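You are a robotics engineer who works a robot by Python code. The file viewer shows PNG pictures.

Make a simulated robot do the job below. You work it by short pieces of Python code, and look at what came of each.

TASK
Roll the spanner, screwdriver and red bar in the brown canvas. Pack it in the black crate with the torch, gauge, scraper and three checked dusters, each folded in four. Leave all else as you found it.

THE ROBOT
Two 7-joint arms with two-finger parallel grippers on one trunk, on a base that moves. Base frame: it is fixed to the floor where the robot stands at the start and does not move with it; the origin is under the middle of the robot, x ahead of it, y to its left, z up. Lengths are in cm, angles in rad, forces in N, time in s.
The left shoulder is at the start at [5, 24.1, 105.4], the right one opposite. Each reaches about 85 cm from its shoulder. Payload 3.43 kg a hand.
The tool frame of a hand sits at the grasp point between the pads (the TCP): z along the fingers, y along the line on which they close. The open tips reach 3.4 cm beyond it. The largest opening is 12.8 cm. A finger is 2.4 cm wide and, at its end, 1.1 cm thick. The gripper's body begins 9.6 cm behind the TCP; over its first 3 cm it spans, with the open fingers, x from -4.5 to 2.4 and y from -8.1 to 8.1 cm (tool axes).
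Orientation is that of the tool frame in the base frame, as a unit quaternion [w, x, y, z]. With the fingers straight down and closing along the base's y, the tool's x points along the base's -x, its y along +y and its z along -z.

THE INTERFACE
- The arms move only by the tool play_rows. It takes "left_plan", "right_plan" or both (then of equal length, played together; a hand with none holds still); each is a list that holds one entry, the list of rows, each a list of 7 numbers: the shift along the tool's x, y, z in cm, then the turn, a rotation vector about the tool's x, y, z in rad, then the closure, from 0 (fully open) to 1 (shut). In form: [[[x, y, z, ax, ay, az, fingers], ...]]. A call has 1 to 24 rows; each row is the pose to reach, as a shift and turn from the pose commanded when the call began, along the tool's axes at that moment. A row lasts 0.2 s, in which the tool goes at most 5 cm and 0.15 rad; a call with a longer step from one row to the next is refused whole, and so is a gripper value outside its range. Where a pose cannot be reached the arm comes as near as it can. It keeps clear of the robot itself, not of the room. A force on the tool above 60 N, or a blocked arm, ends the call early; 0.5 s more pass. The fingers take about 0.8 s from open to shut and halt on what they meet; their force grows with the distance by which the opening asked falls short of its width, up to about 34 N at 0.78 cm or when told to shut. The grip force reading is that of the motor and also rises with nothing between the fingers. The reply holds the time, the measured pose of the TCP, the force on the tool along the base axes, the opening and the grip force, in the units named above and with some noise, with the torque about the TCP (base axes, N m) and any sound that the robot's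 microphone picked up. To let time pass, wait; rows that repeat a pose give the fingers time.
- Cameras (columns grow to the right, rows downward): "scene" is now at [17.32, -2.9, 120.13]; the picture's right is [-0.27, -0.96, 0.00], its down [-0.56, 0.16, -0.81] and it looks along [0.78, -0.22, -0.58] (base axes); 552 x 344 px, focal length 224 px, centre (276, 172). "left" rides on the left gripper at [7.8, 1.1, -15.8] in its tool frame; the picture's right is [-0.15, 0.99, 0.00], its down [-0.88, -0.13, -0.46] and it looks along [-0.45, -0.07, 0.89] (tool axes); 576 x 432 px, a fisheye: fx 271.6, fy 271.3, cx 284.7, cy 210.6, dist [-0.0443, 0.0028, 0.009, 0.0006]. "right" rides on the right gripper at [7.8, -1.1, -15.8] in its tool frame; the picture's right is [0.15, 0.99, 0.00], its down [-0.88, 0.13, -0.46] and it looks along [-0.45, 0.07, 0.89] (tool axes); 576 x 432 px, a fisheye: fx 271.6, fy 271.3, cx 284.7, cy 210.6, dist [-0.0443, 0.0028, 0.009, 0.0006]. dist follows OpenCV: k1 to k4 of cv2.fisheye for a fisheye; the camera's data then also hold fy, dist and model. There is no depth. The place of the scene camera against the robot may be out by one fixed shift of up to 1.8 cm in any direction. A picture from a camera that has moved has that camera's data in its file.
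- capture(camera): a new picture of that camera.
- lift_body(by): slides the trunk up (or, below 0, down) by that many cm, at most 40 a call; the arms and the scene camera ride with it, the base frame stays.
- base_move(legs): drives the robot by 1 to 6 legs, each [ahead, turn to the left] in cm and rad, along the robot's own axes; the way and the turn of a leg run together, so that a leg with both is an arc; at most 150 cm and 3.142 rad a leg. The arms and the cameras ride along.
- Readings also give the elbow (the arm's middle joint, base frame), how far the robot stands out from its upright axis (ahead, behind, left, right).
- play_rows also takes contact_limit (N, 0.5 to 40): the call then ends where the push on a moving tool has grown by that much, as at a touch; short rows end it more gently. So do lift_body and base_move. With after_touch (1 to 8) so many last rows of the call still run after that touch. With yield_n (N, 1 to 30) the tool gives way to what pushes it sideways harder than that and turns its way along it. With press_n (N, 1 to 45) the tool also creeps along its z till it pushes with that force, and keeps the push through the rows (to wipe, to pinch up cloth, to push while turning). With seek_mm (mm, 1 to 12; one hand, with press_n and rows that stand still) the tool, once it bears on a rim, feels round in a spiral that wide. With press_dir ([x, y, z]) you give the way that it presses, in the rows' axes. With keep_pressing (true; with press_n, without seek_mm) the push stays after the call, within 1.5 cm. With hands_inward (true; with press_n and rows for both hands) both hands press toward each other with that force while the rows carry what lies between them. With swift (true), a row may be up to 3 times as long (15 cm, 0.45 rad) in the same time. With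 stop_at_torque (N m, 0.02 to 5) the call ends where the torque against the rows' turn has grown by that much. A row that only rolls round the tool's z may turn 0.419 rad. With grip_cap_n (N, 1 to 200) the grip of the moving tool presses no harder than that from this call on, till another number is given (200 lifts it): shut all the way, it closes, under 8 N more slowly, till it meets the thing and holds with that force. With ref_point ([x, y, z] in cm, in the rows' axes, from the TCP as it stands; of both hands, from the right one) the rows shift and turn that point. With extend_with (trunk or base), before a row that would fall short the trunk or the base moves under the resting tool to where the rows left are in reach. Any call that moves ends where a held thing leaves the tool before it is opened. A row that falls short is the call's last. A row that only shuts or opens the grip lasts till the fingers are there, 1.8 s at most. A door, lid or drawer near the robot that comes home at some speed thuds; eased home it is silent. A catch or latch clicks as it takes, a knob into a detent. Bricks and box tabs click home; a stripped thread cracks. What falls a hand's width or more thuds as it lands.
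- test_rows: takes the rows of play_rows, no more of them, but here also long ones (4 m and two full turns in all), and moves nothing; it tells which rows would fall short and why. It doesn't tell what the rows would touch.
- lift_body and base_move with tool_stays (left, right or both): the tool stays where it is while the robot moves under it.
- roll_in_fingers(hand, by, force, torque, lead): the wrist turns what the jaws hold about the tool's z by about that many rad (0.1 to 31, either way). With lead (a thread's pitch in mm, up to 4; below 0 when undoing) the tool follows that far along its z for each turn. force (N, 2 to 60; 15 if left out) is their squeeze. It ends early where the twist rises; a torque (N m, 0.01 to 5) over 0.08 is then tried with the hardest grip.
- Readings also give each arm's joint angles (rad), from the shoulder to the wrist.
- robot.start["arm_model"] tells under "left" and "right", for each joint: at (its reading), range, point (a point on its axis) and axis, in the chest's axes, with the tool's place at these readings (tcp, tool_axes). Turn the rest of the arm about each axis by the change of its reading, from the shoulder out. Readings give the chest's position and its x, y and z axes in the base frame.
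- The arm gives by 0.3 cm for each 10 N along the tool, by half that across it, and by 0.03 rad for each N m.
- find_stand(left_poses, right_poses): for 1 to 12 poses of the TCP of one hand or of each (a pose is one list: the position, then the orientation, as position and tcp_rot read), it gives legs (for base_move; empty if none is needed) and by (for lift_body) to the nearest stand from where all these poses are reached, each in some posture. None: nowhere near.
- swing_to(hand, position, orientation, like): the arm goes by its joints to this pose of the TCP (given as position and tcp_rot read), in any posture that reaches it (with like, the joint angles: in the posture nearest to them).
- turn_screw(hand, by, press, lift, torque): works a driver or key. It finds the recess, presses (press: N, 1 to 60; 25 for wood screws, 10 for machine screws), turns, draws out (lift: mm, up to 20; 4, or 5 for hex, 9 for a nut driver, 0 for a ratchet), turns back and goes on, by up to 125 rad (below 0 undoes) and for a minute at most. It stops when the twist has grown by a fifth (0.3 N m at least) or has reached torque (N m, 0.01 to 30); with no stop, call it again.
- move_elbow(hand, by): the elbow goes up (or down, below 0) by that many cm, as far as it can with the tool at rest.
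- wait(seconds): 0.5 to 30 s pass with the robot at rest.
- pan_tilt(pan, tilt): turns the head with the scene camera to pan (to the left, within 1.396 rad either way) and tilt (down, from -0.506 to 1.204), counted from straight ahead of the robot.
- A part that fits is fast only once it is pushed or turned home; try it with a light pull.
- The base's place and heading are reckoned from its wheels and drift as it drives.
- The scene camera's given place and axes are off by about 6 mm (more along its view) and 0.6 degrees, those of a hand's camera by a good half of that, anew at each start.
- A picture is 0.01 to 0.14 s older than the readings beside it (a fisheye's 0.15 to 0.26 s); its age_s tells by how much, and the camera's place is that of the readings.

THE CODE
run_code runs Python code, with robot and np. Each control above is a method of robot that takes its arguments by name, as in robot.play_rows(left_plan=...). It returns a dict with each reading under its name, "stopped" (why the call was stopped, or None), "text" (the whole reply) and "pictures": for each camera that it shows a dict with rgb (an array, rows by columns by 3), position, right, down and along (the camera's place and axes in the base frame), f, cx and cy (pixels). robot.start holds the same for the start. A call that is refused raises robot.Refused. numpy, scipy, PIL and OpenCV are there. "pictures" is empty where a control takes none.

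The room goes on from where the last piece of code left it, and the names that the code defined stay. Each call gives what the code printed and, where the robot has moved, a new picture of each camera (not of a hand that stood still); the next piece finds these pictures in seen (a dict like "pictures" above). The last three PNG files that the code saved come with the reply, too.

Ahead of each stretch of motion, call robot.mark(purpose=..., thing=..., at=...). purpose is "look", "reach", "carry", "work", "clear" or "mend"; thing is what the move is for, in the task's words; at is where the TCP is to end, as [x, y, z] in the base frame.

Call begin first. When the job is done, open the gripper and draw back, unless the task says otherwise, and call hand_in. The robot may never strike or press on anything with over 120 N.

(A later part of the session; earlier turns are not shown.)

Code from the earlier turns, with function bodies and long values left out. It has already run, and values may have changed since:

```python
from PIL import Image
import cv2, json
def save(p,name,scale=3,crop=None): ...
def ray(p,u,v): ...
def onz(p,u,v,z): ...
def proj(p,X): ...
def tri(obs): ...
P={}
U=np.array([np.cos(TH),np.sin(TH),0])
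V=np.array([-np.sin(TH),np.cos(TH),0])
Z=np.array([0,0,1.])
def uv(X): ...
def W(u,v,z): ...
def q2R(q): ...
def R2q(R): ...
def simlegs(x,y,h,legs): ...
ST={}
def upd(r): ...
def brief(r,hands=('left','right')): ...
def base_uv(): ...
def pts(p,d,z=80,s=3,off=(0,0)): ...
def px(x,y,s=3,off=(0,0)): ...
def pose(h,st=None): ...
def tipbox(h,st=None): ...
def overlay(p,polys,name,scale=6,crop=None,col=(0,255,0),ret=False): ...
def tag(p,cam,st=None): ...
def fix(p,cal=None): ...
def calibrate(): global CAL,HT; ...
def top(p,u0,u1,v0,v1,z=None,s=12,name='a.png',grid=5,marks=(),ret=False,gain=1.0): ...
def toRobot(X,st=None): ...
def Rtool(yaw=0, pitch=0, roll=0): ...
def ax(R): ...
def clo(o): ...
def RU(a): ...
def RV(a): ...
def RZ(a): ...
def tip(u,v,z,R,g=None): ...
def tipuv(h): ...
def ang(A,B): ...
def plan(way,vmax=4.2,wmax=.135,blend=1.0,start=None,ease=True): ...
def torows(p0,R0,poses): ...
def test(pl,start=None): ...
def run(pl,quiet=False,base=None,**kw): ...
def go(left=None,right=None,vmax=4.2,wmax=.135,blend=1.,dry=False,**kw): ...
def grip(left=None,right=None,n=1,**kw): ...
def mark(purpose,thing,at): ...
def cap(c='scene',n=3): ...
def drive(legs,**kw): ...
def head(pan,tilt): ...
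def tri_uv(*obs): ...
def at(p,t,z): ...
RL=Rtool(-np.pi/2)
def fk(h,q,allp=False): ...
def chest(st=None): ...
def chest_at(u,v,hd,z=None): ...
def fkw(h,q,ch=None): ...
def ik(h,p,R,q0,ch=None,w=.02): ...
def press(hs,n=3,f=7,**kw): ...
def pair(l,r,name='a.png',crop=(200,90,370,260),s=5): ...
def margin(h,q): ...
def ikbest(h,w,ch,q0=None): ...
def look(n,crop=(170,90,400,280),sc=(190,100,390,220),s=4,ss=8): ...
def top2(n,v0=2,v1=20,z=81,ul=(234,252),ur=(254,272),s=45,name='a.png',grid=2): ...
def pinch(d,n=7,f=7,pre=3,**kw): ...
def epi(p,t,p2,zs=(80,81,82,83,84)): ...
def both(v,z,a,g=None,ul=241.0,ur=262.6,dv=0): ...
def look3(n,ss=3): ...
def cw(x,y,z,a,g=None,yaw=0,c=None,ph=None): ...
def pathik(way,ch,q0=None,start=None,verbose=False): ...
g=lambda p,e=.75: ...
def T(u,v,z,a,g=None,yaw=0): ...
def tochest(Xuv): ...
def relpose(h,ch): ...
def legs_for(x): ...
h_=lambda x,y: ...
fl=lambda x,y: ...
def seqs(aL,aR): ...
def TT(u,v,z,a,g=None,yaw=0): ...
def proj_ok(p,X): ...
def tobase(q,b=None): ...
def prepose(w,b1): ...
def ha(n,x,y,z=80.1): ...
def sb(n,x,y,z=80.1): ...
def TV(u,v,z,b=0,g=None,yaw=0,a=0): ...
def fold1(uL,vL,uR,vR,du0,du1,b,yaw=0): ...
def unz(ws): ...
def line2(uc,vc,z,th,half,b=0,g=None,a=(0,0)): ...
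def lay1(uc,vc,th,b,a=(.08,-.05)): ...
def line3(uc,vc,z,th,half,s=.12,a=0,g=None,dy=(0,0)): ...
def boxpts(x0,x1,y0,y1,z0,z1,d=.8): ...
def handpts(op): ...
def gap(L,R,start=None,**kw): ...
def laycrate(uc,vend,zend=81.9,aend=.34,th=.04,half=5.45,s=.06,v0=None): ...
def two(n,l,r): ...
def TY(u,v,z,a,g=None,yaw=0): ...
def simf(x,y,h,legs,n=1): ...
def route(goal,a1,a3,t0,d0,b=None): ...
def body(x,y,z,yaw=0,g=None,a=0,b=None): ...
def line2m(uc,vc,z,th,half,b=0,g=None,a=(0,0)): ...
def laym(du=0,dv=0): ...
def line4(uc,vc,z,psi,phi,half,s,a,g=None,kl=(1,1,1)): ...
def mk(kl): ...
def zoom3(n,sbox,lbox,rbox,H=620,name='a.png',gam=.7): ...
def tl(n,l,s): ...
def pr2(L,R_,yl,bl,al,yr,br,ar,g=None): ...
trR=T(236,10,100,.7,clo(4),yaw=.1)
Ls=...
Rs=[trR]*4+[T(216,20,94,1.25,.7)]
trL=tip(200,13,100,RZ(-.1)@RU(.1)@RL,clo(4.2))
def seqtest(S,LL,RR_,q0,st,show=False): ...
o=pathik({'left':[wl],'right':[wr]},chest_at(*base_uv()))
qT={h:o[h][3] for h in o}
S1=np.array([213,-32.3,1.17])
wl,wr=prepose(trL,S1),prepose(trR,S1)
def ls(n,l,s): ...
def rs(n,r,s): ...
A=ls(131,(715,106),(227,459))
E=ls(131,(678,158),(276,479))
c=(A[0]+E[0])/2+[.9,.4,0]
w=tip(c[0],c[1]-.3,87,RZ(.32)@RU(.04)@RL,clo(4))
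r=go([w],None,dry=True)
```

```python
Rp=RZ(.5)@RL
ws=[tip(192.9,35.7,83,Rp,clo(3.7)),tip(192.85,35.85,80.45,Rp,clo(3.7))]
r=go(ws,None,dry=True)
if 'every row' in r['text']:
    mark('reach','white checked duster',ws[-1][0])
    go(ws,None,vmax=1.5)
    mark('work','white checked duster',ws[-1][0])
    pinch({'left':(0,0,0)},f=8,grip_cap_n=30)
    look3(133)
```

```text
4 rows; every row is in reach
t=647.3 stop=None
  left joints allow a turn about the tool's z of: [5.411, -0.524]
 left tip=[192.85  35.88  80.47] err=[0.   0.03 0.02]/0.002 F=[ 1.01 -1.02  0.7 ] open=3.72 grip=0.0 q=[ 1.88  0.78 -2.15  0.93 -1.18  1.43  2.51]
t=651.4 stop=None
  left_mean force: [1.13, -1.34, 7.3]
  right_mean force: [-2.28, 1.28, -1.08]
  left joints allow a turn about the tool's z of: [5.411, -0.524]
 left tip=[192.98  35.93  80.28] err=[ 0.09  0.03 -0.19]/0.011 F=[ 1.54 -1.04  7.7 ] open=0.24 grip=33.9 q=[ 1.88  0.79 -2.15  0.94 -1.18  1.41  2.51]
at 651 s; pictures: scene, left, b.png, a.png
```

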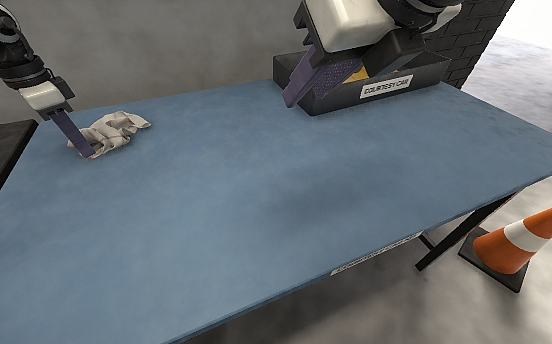

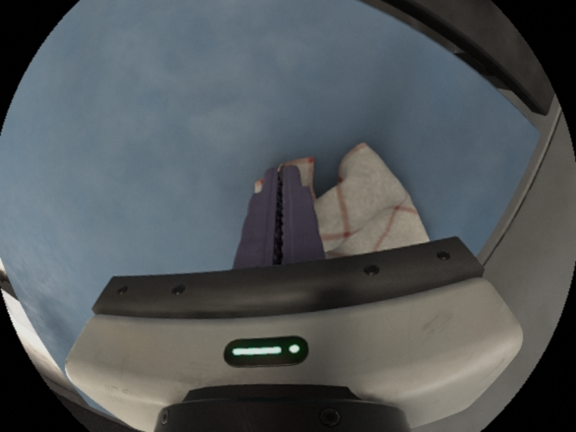

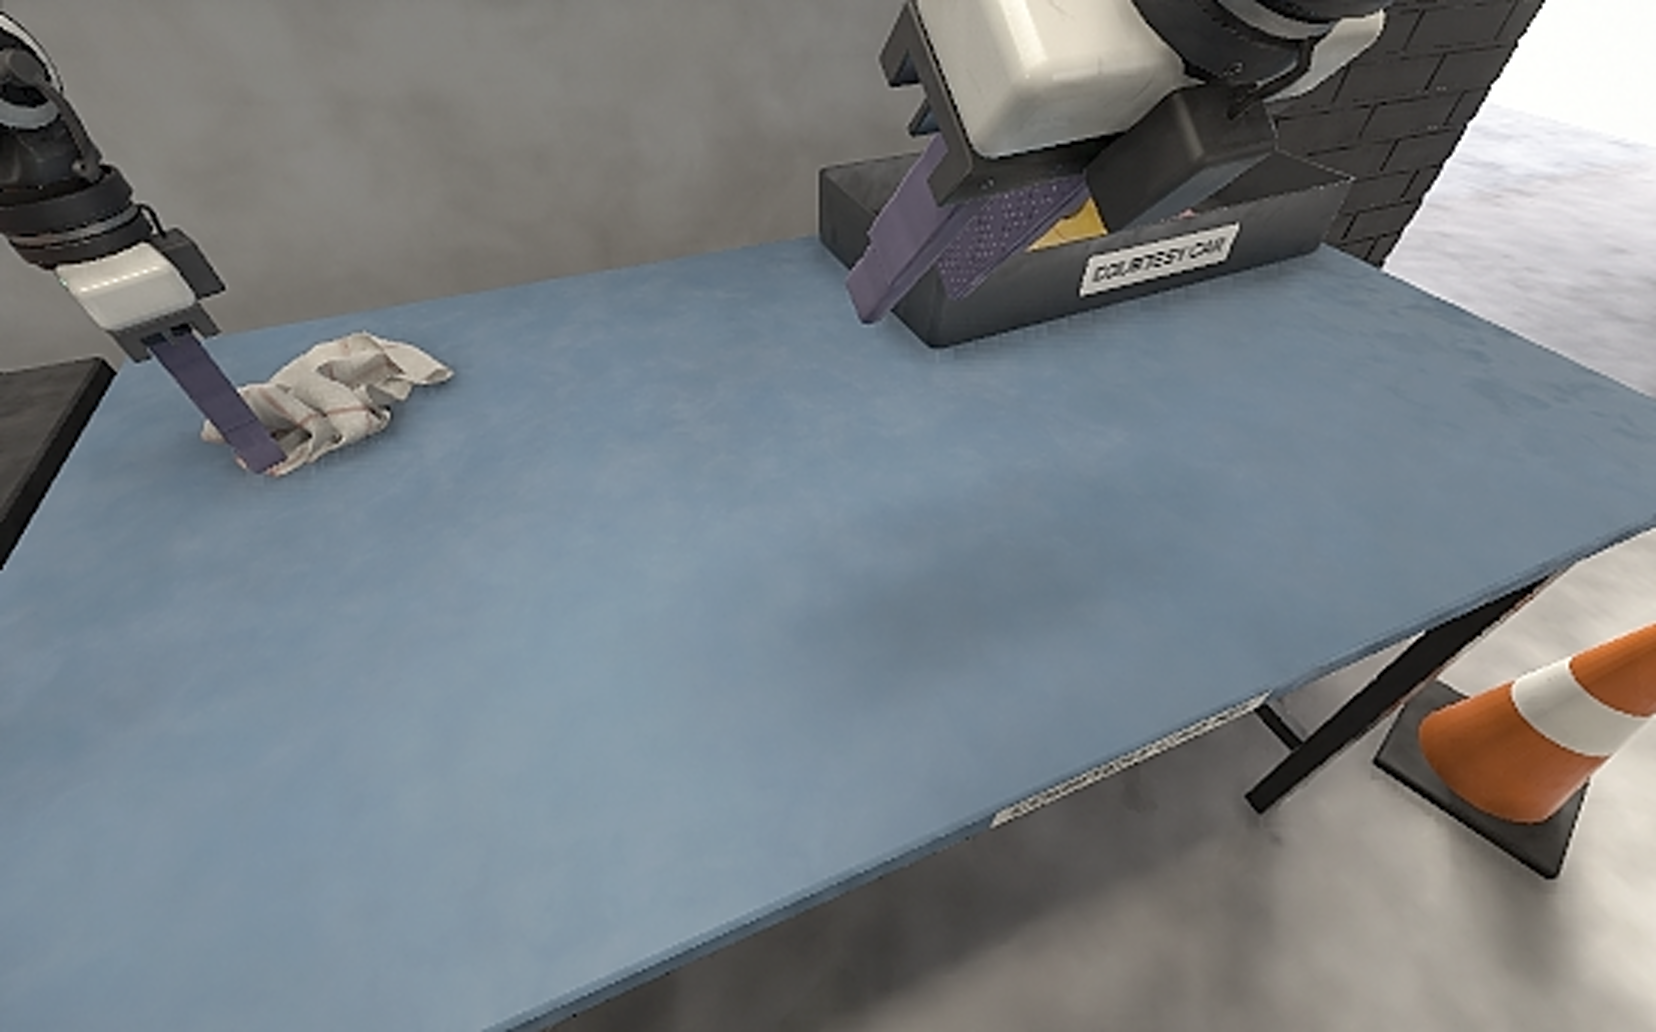

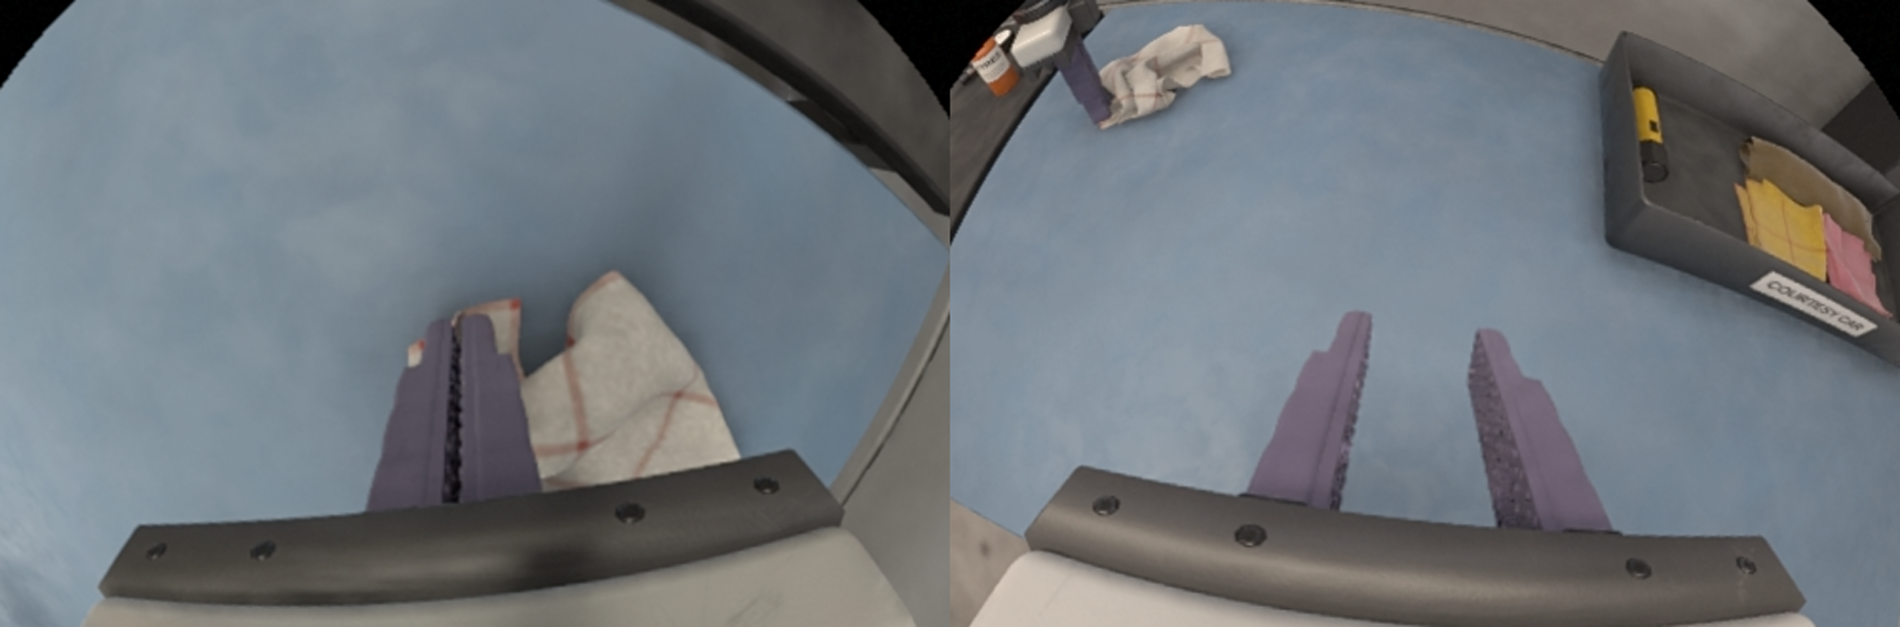

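```python
Lw=[tip(194,35,90,RZ(.35)@RL,1),tip(199,33,102,RZ(-.3)@RU(.1)@RL,1),T(208,30,113,.6,1,yaw=.45),T(215,27,117.5,.95,1,yaw=.05)]
Rw=[None,None,T(230,8,98,.95,clo(4),yaw=.3),T(224,9,95,1.2,clo(4),yaw=.4)]
print(gap(Lw,Rw).min());r=go(Lw,Rw,dry=True)
if 'every row' in r['text']:
    mark('work','white checked duster',Lw[-1][0])
    go(Lw,Rw,vmax=3.5,wmax=.12)
    look3(134)
```

```text
19.9
20 rows; every row is in reach
t=656.5 stop=None
  left joints allow a turn about the tool's z of: [4.363, -1.571]
  right joints allow a turn about the tool's z of: [2.967, -4.887]
 left tip=[215.22  27.18 116.91] err=[ 0.23  0.18 -0.59]/0.005 F=[-0.33 -2.03 -0.4 ] open=0.24 grip=34.0 q=[ 2.56  0.47 -1.95  1.64 -1.66  1.55  1.44]
 right tip=[223.89   9.    94.96] err=[-0.1   0.01 -0.04]/0.004 F=[-0.81 -0.4   2.1 ] open=4.00 grip=0.1 q=[ 1.78  0.64 -1.78  2.45 -2.77  0.98  1.55]
at 660 s; pictures: scene, right, left, b.png, a.png
```

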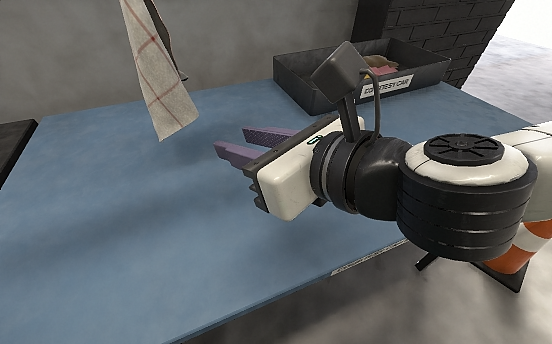

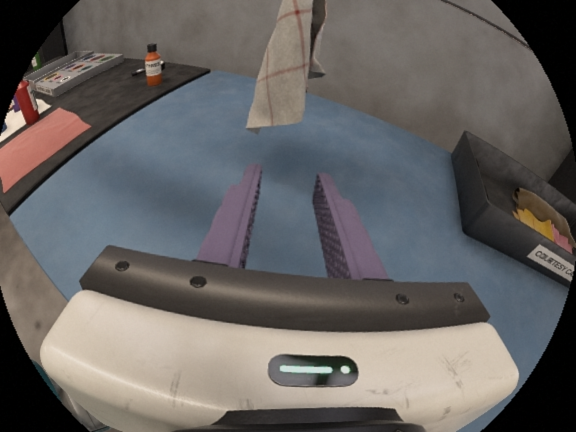

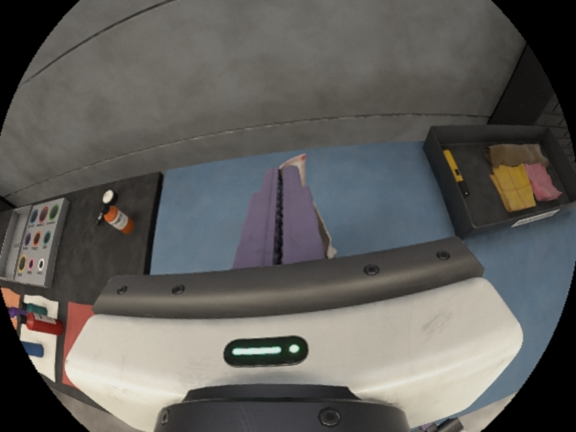

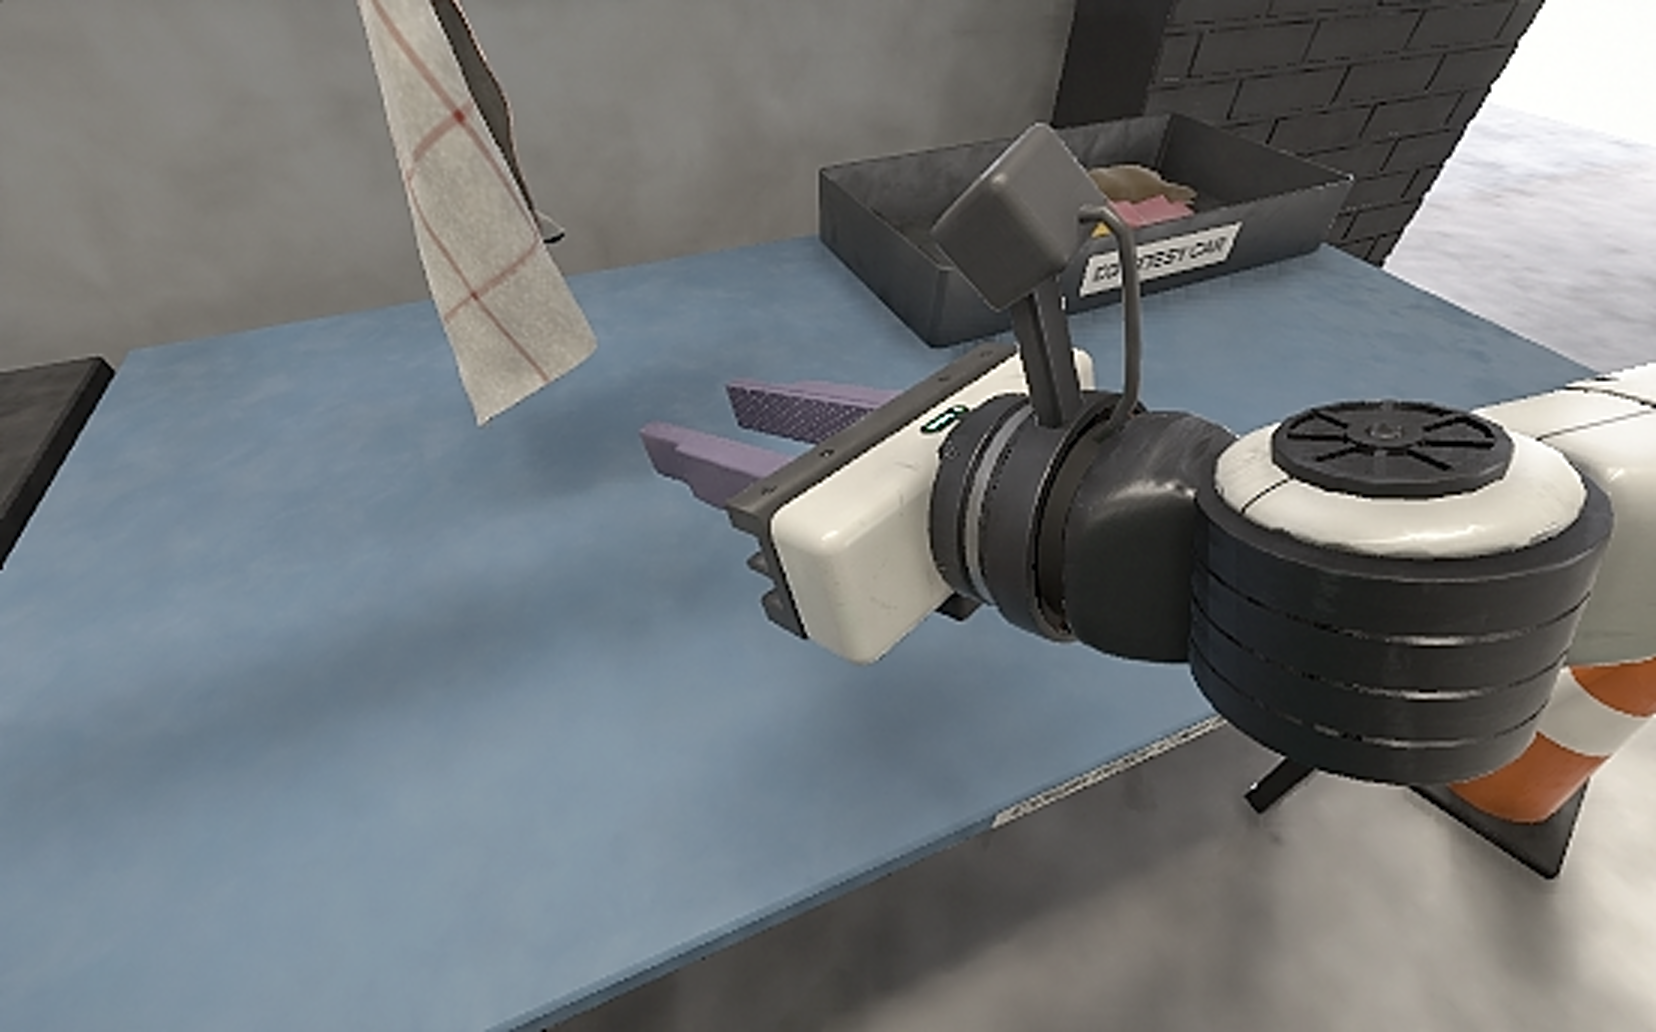

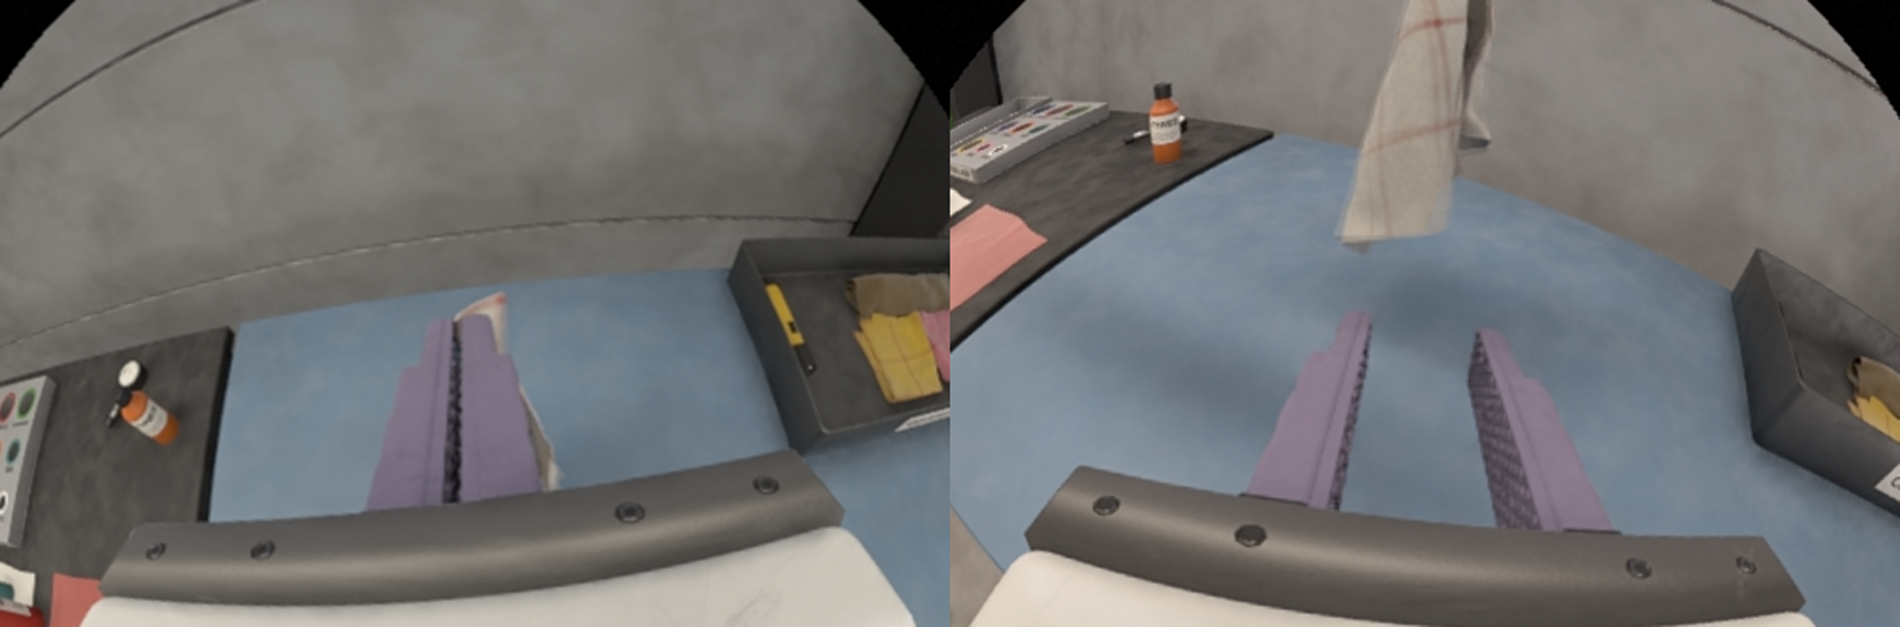

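```python
upd(robot.wait(seconds=2))
look3(135)
zoom3(135,(100,0,220,150),(260,140,350,270),(230,0,350,150),H=800,gam=.9)
print(tipuv('left'),ST['chest position'])
```

```text
[215.19  27.19 116.87] [188.88, -104.41, 105.03]
at 662 s; pictures: scene, b.png, a.png
```

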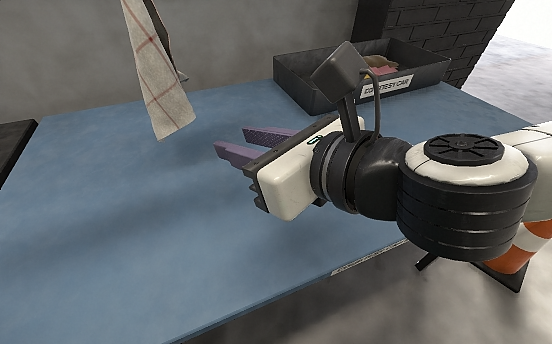

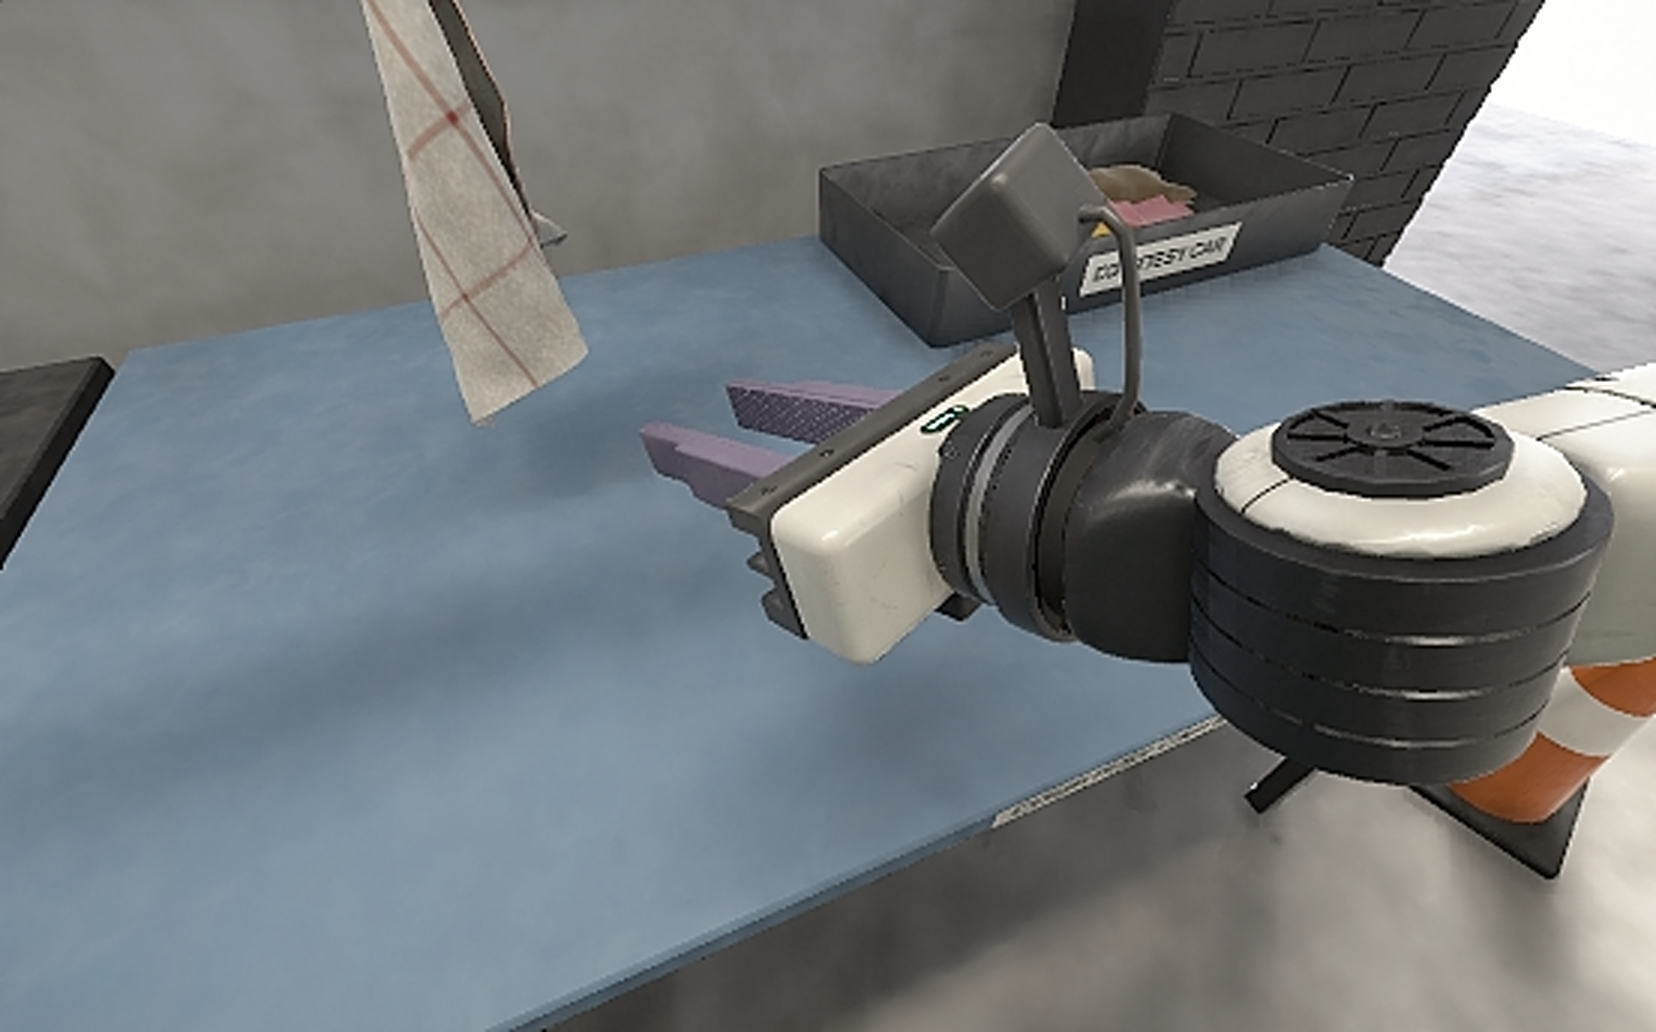

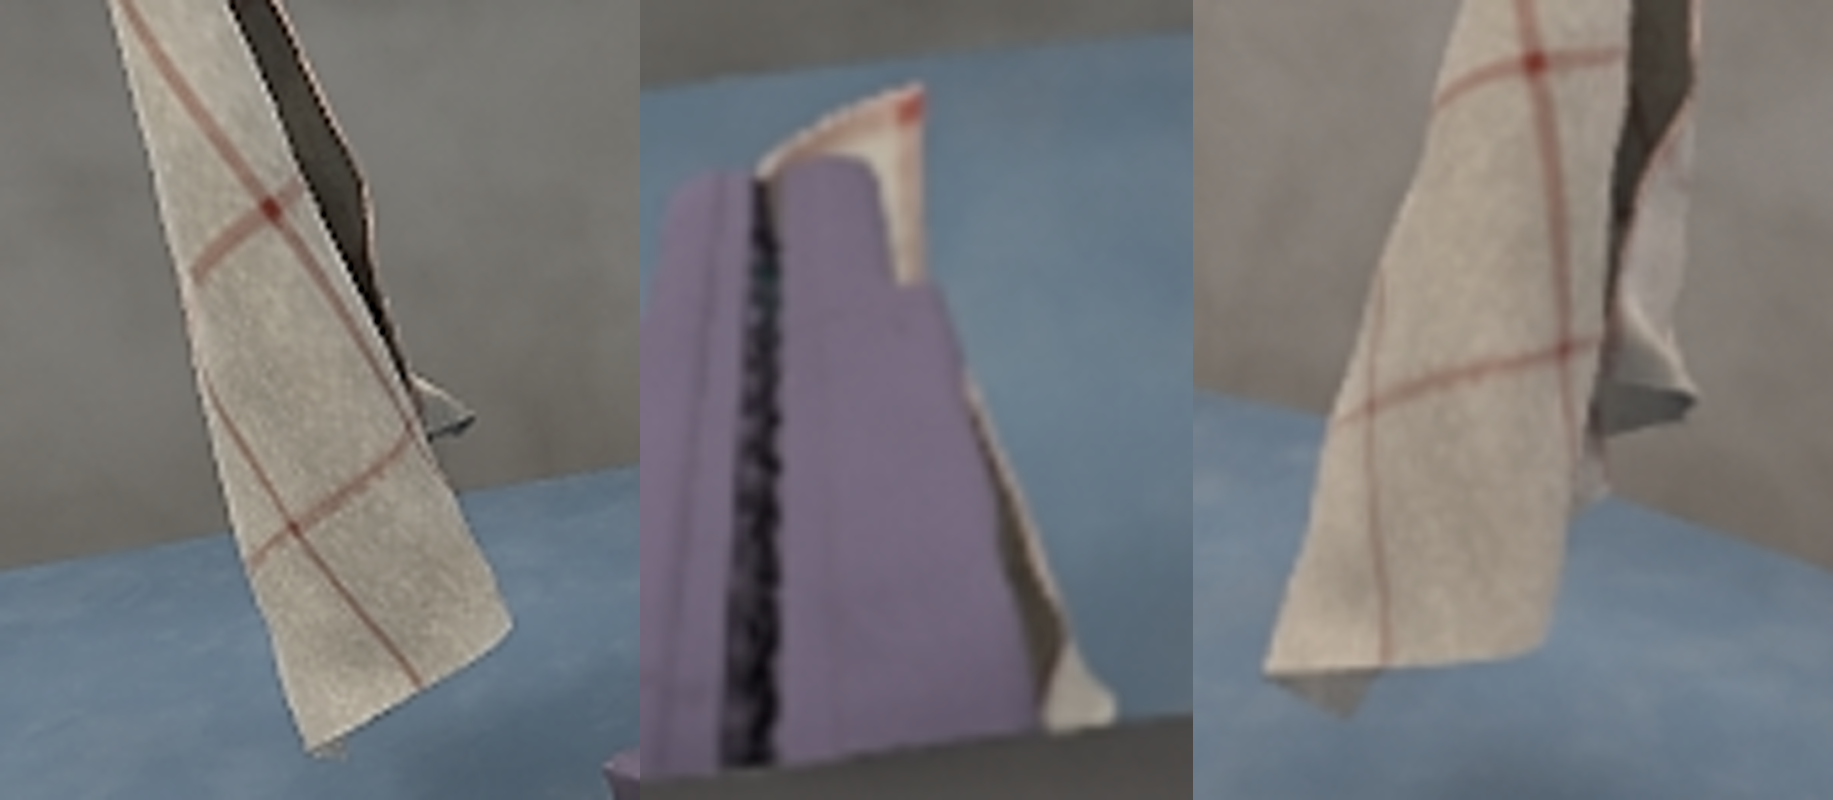

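```python
def zz(s,r): return tri_uv((P['s135'],(100+s[0]/5.333,s[1]/5.333)),(P['r135'],(230+(r[0]-1193)/5.333,r[1]/5.333)))
for nm,s,r in(('bulge',(474,420),(1697,400)),('kink',(363,178),(1693,80)),('br',(512,627),(1545,650)),('bl',(307,750),(1265,672)),('low',(340,755),(1350,718)),('x1',(270,208),(1535,62)),('x2',(293,526),(1372,405))): print(nm,zz(s,r))
Lw=[T(217,27,117.3,.9,1,yaw=-.55),T(219,26,117.3,.9,1,yaw=-1.15)]
go(Lw,None,dry=True)
```

```text
bulge (array([220.12,  26.87,  97.66]), array([0.01, 0.01]))
kink (array([218.92,  25.45, 105.63]), array([0.05, 0.05]))
br (array([219.48,  21.19,  92.79]), array([0.04, 0.04]))
bl (array([211.22,  23.05,  88.31]), array([0.01, 0.01]))
low (array([211.22,  28.24,  84.14]), array([0.12, 0.12]))
x1 (array([216.36,  23.14, 105.61]), array([0.01, 0.01]))
x2 (array([213.79,  22.81,  96.8 ]), array([0.01, 0.01]))
11 rows; every row is in reach
at 662 s; pictures: scene
```

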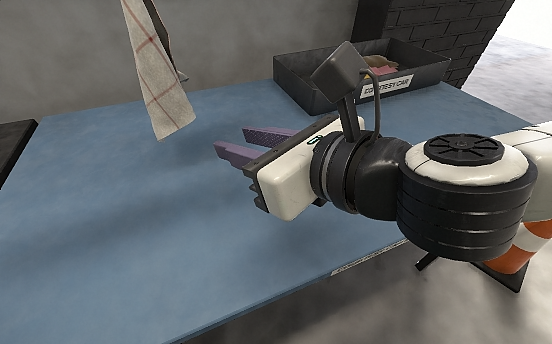

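```python
mark('work','white checked duster',Lw[-1][0])
go(Lw,None,vmax=2,wmax=.09)
upd(robot.wait(seconds=1))
look3(136)
zoom3(136,(110,0,230,150),(230,140,350,270),(240,0,360,150),H=750,gam=.9)
```

```text
t=665.4 stop=None
  left joints allow a turn about the tool's z of: [2.967, -3.491]
 left tip=[219.02  25.99 117.36] err=[0.01 0.01 0.07]/0.006 F=[ 0.08 -0.82  1.2 ] open=0.24 grip=33.9 q=[ 2.25  0.87 -1.6   1.46 -1.09  1.2  -0.07]
at 667 s; pictures: scene, left, b.png, a.png
```

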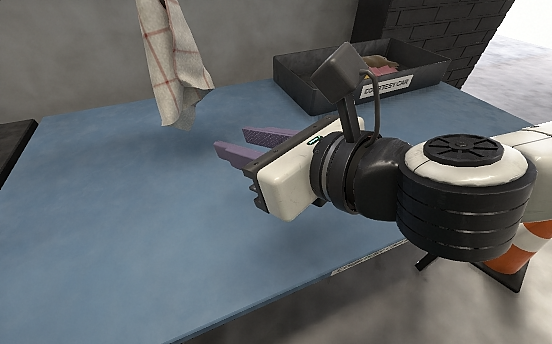

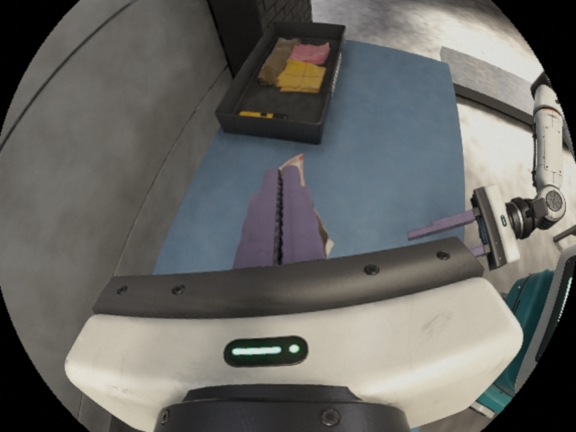

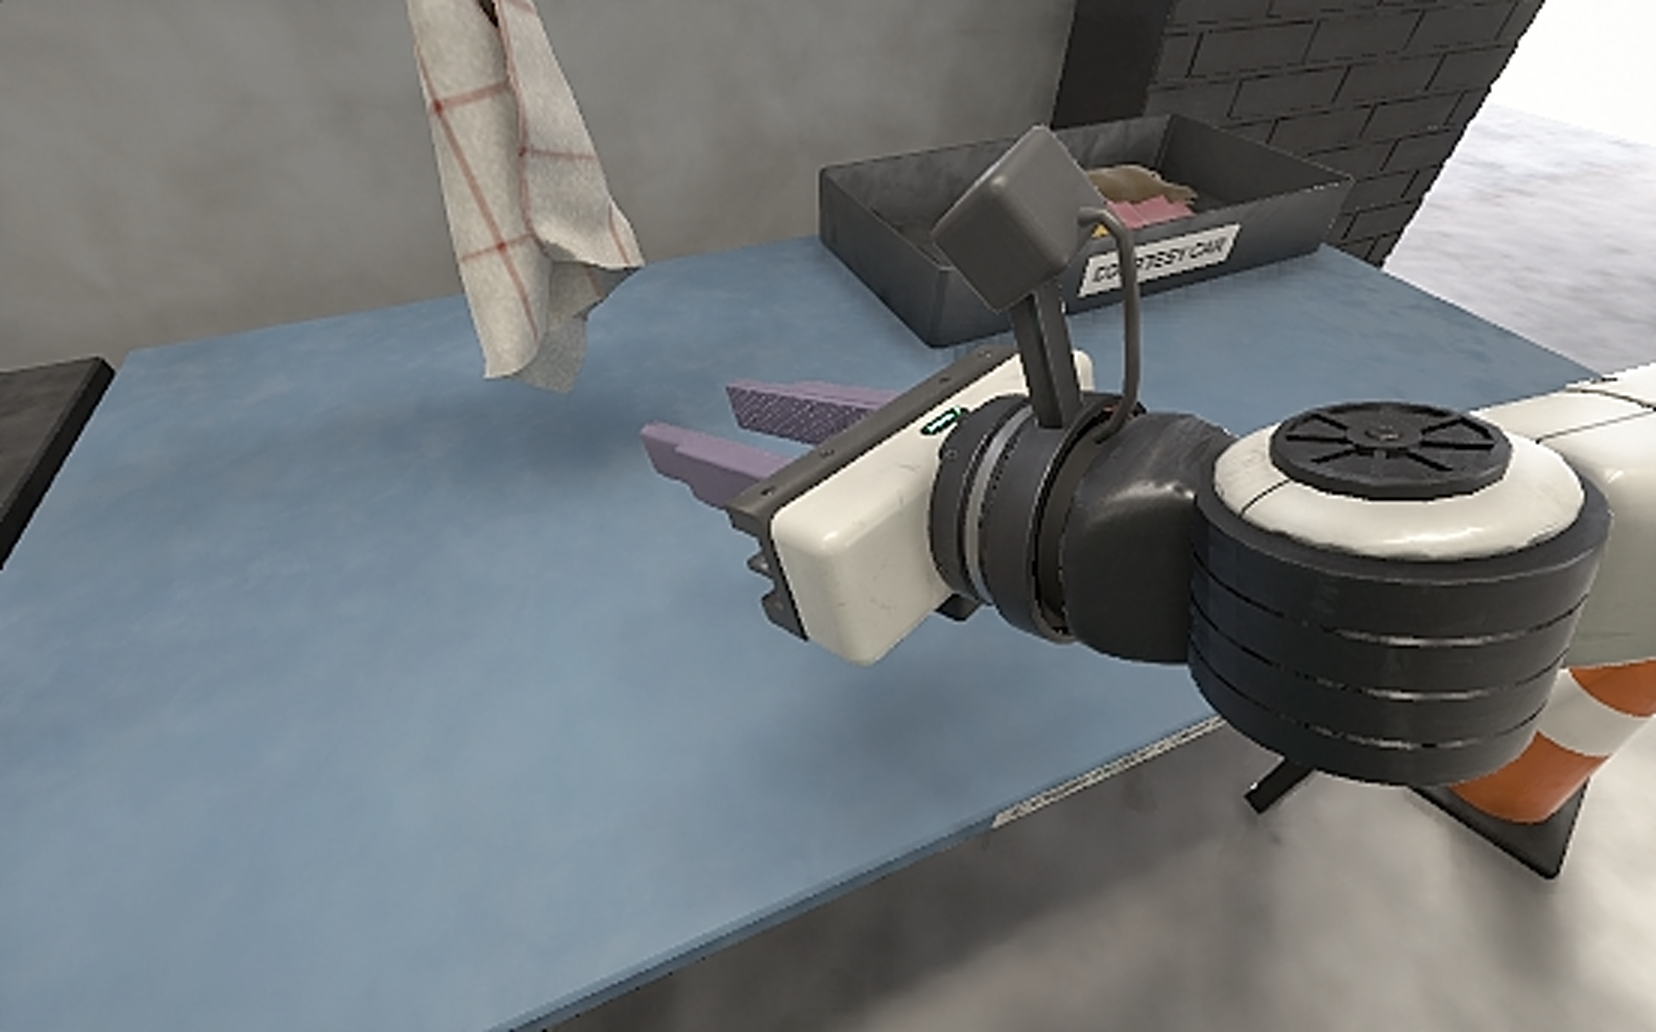

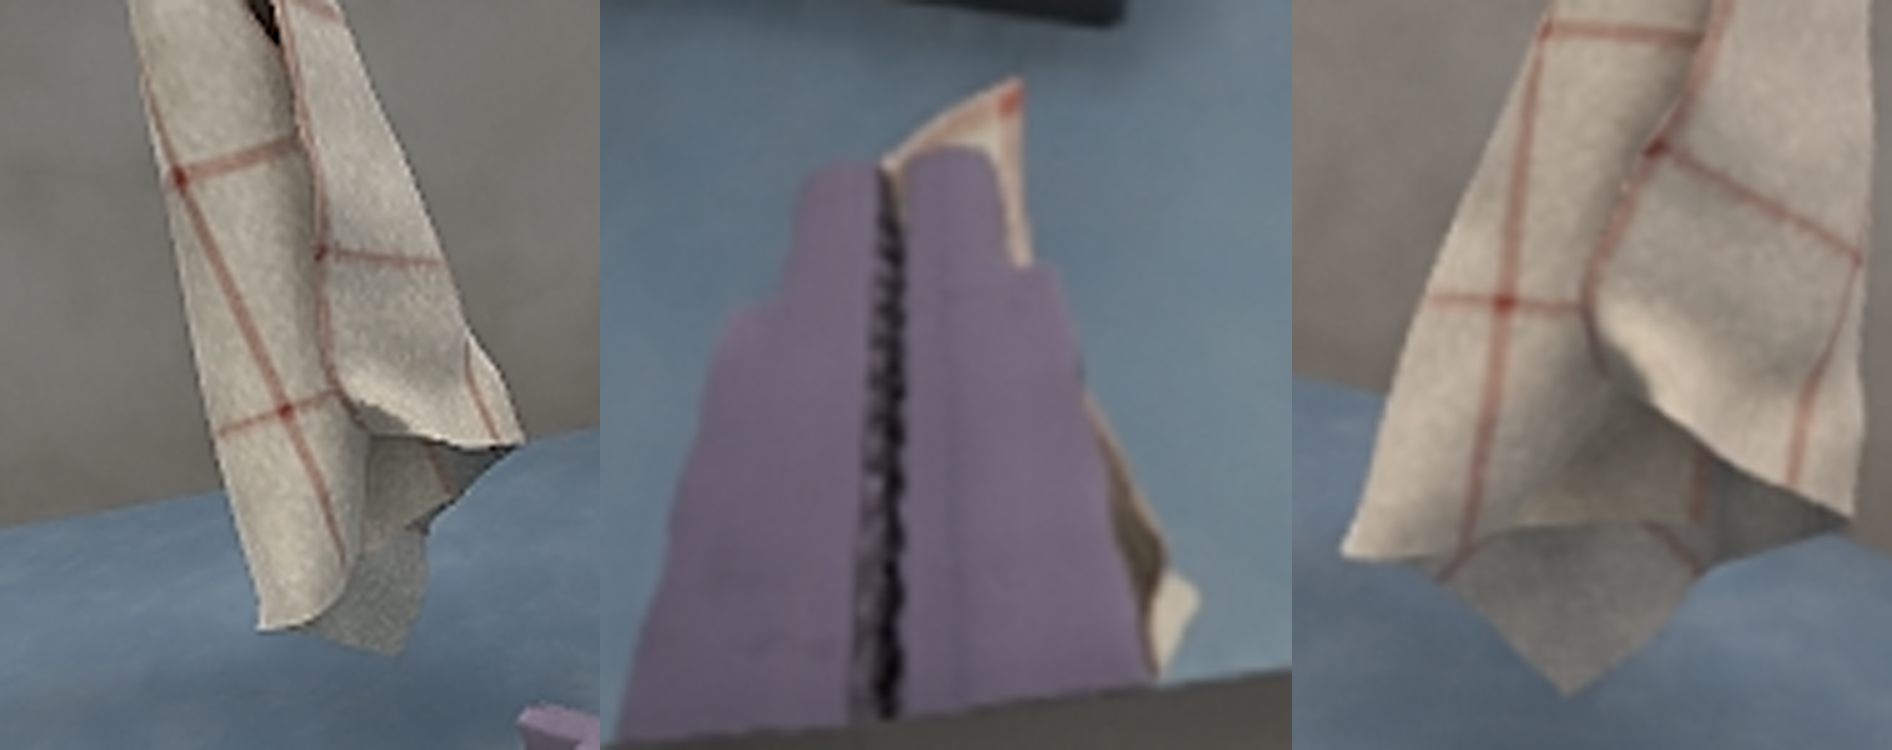

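```python
def zz(s,r): return tri_uv((P['s136'],(110+s[0]/5,s[1]/5)),(P['r136'],(240+(r[0]-1292)/5,r[1]/5)))
for nm,s,r in(('hem cross',(321,253),(1657,148)),('hem bend',(331,375),(1590,290)),('cell r',(441,263),(1860,258)),('BC line',(497,440),(1795,485)),('BC fold',(523,440),(1852,515)),('BC near',(385,412),(1650,395)),
   ('L x1',(180,177),(1547,30)),('L x2',(287,411),(1505,302)),('L x1 r',(297,145),(1698,38)),('L br',(260,628),(1343,552)),('L line end',(345,565),(1467,550)),('D',(452,495),(1700,522)),('C',(395,655),(1567,695))): print(nm,zz(s,r))
im=P['r136']['rgb'][20:115,275:360].astype(float);im=np.clip(255*((im-40)/170).clip(0)**.9,0,255).astype(np.uint8)
im2=P['s136']['rgb'][35:115,160:225].astype(float);im2=np.clip(255*((im2-40)/190).clip(0)**.9,0,255).astype(np.uint8)
Image.fromarray(np.hstack([cv2.resize(im,(850,950),interpolation=cv2.INTER_CUBIC),cv2.resize(im2,(772,950),interpolation=cv2.INTER_CUBIC)])).save('a.png')
```

```text
hem cross (array([219.13,  22.19, 104.06]), array([0.01, 0.01]))
hem bend (array([218.34,  21.92, 100.53]), array([0.02, 0.02]))
cell r (array([222.88,  27.23, 101.83]), array([0.01, 0.01]))
BC line (array([223.26,  24.28,  96.5 ]), array([0.01, 0.01]))
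BC fold (array([224.44,  26.63,  95.27]), array([0., 0.]))
BC near (array([219.6 ,  23.75,  98.06]), array([0.29, 0.29]))
L x1 (array([215.94,  23.  , 106.21]), array([0.02, 0.02]))
L x2 (array([216.76,  21.12,  99.96]), array([0.01, 0.01]))
L x1 r (array([219.32,  22.95, 106.72]), array([0.02, 0.02]))
L br (array([213.46,  20.82,  92.63]), array([0.06, 0.06]))
L line end (array([216.94,  20.59,  94.23]), array([0.35, 0.35]))
D (array([221.18,  24.54,  94.55]), array([0., 0.]))
C (array([217.01,  29.43,  84.86]), array([0.06, 0.06]))
at 667 s; pictures: a.png
```

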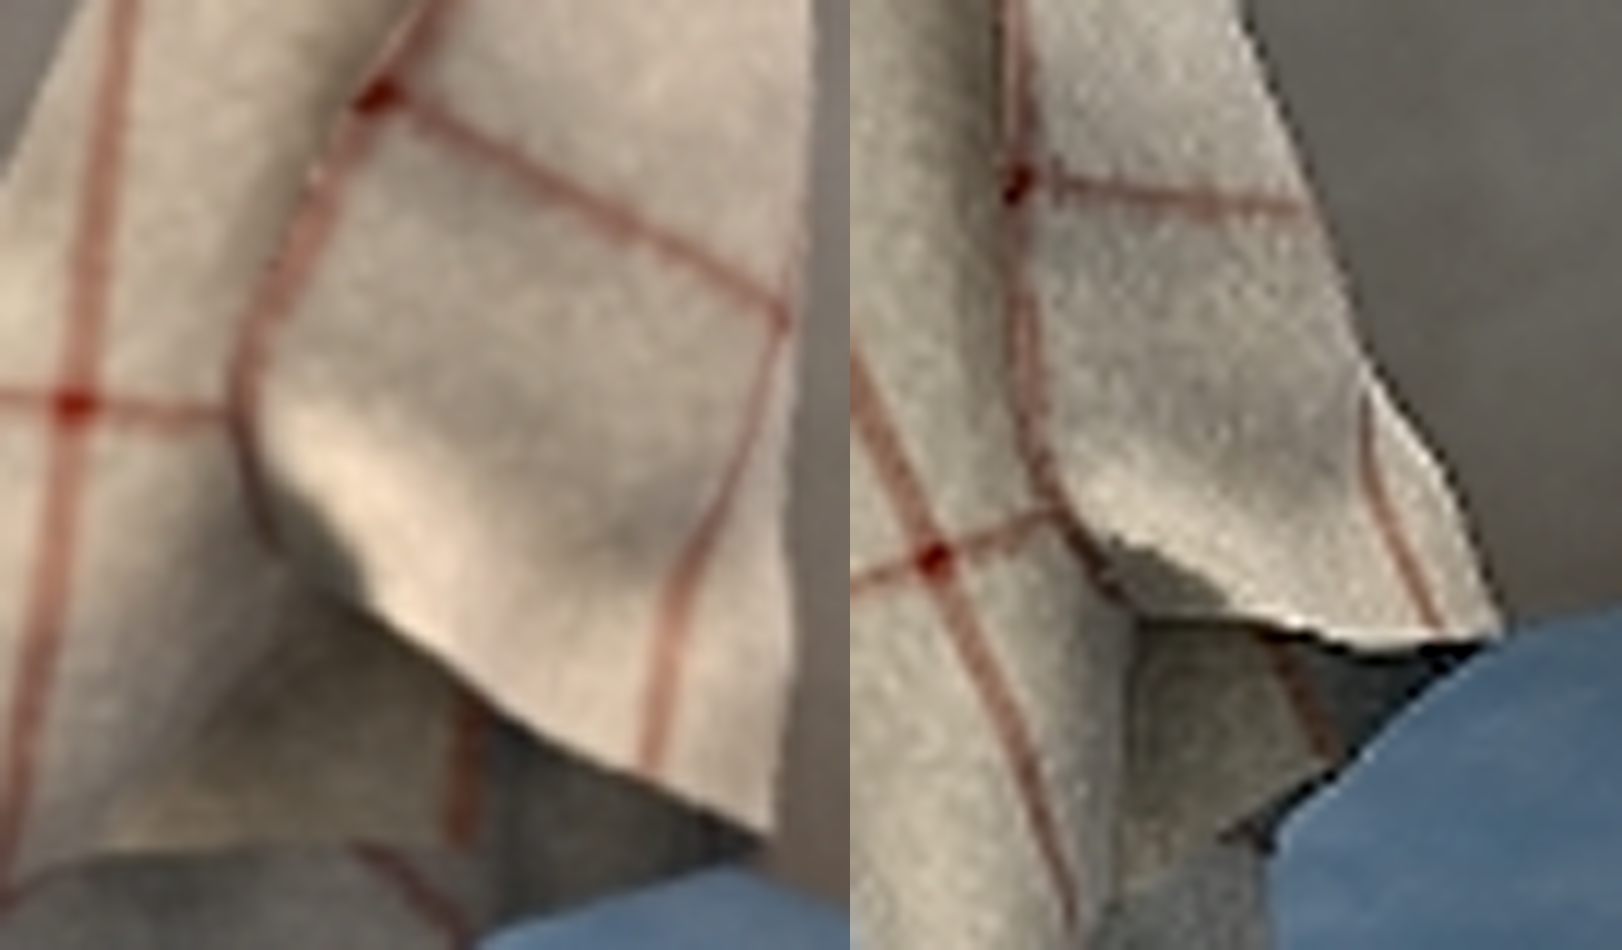

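```python
p,R=pose('left')
offs=[(0,0,5),(0,3,10),(0,-3,-1),(0,3,10),(0,-3,-1),(0,3,10),(0,-2,-1),(0,0,0),(0,0,0)]
pl={'left':[(p+o[0]*U+o[1]*V+o[2]*Z,R,1) for o in offs]}
r=test(pl)
if 'every row' in r['text']:
    mark('work','white checked duster',p)
    run(pl,swift=True)
    upd(robot.wait(seconds=1.5))
    look3(137)
    zoom3(137,(110,0,240,150),None,(230,0,370,150),H=850,gam=.9)
```

```text
9 rows; every row is in reach
t=670.8 stop=None
  left joints allow a turn about the tool's z of: [2.967, -3.491]
 left tip=[218.96  25.91 117.29] err=[-0.05 -0.09 -0.05]/0.000 F=[-0.25 -2.54  2.  ] open=0.24 grip=34.0 q=[ 2.27  0.87 -1.62  1.46 -1.07  1.19 -0.08]
at 675 s; pictures: scene, b.png, a.png
```

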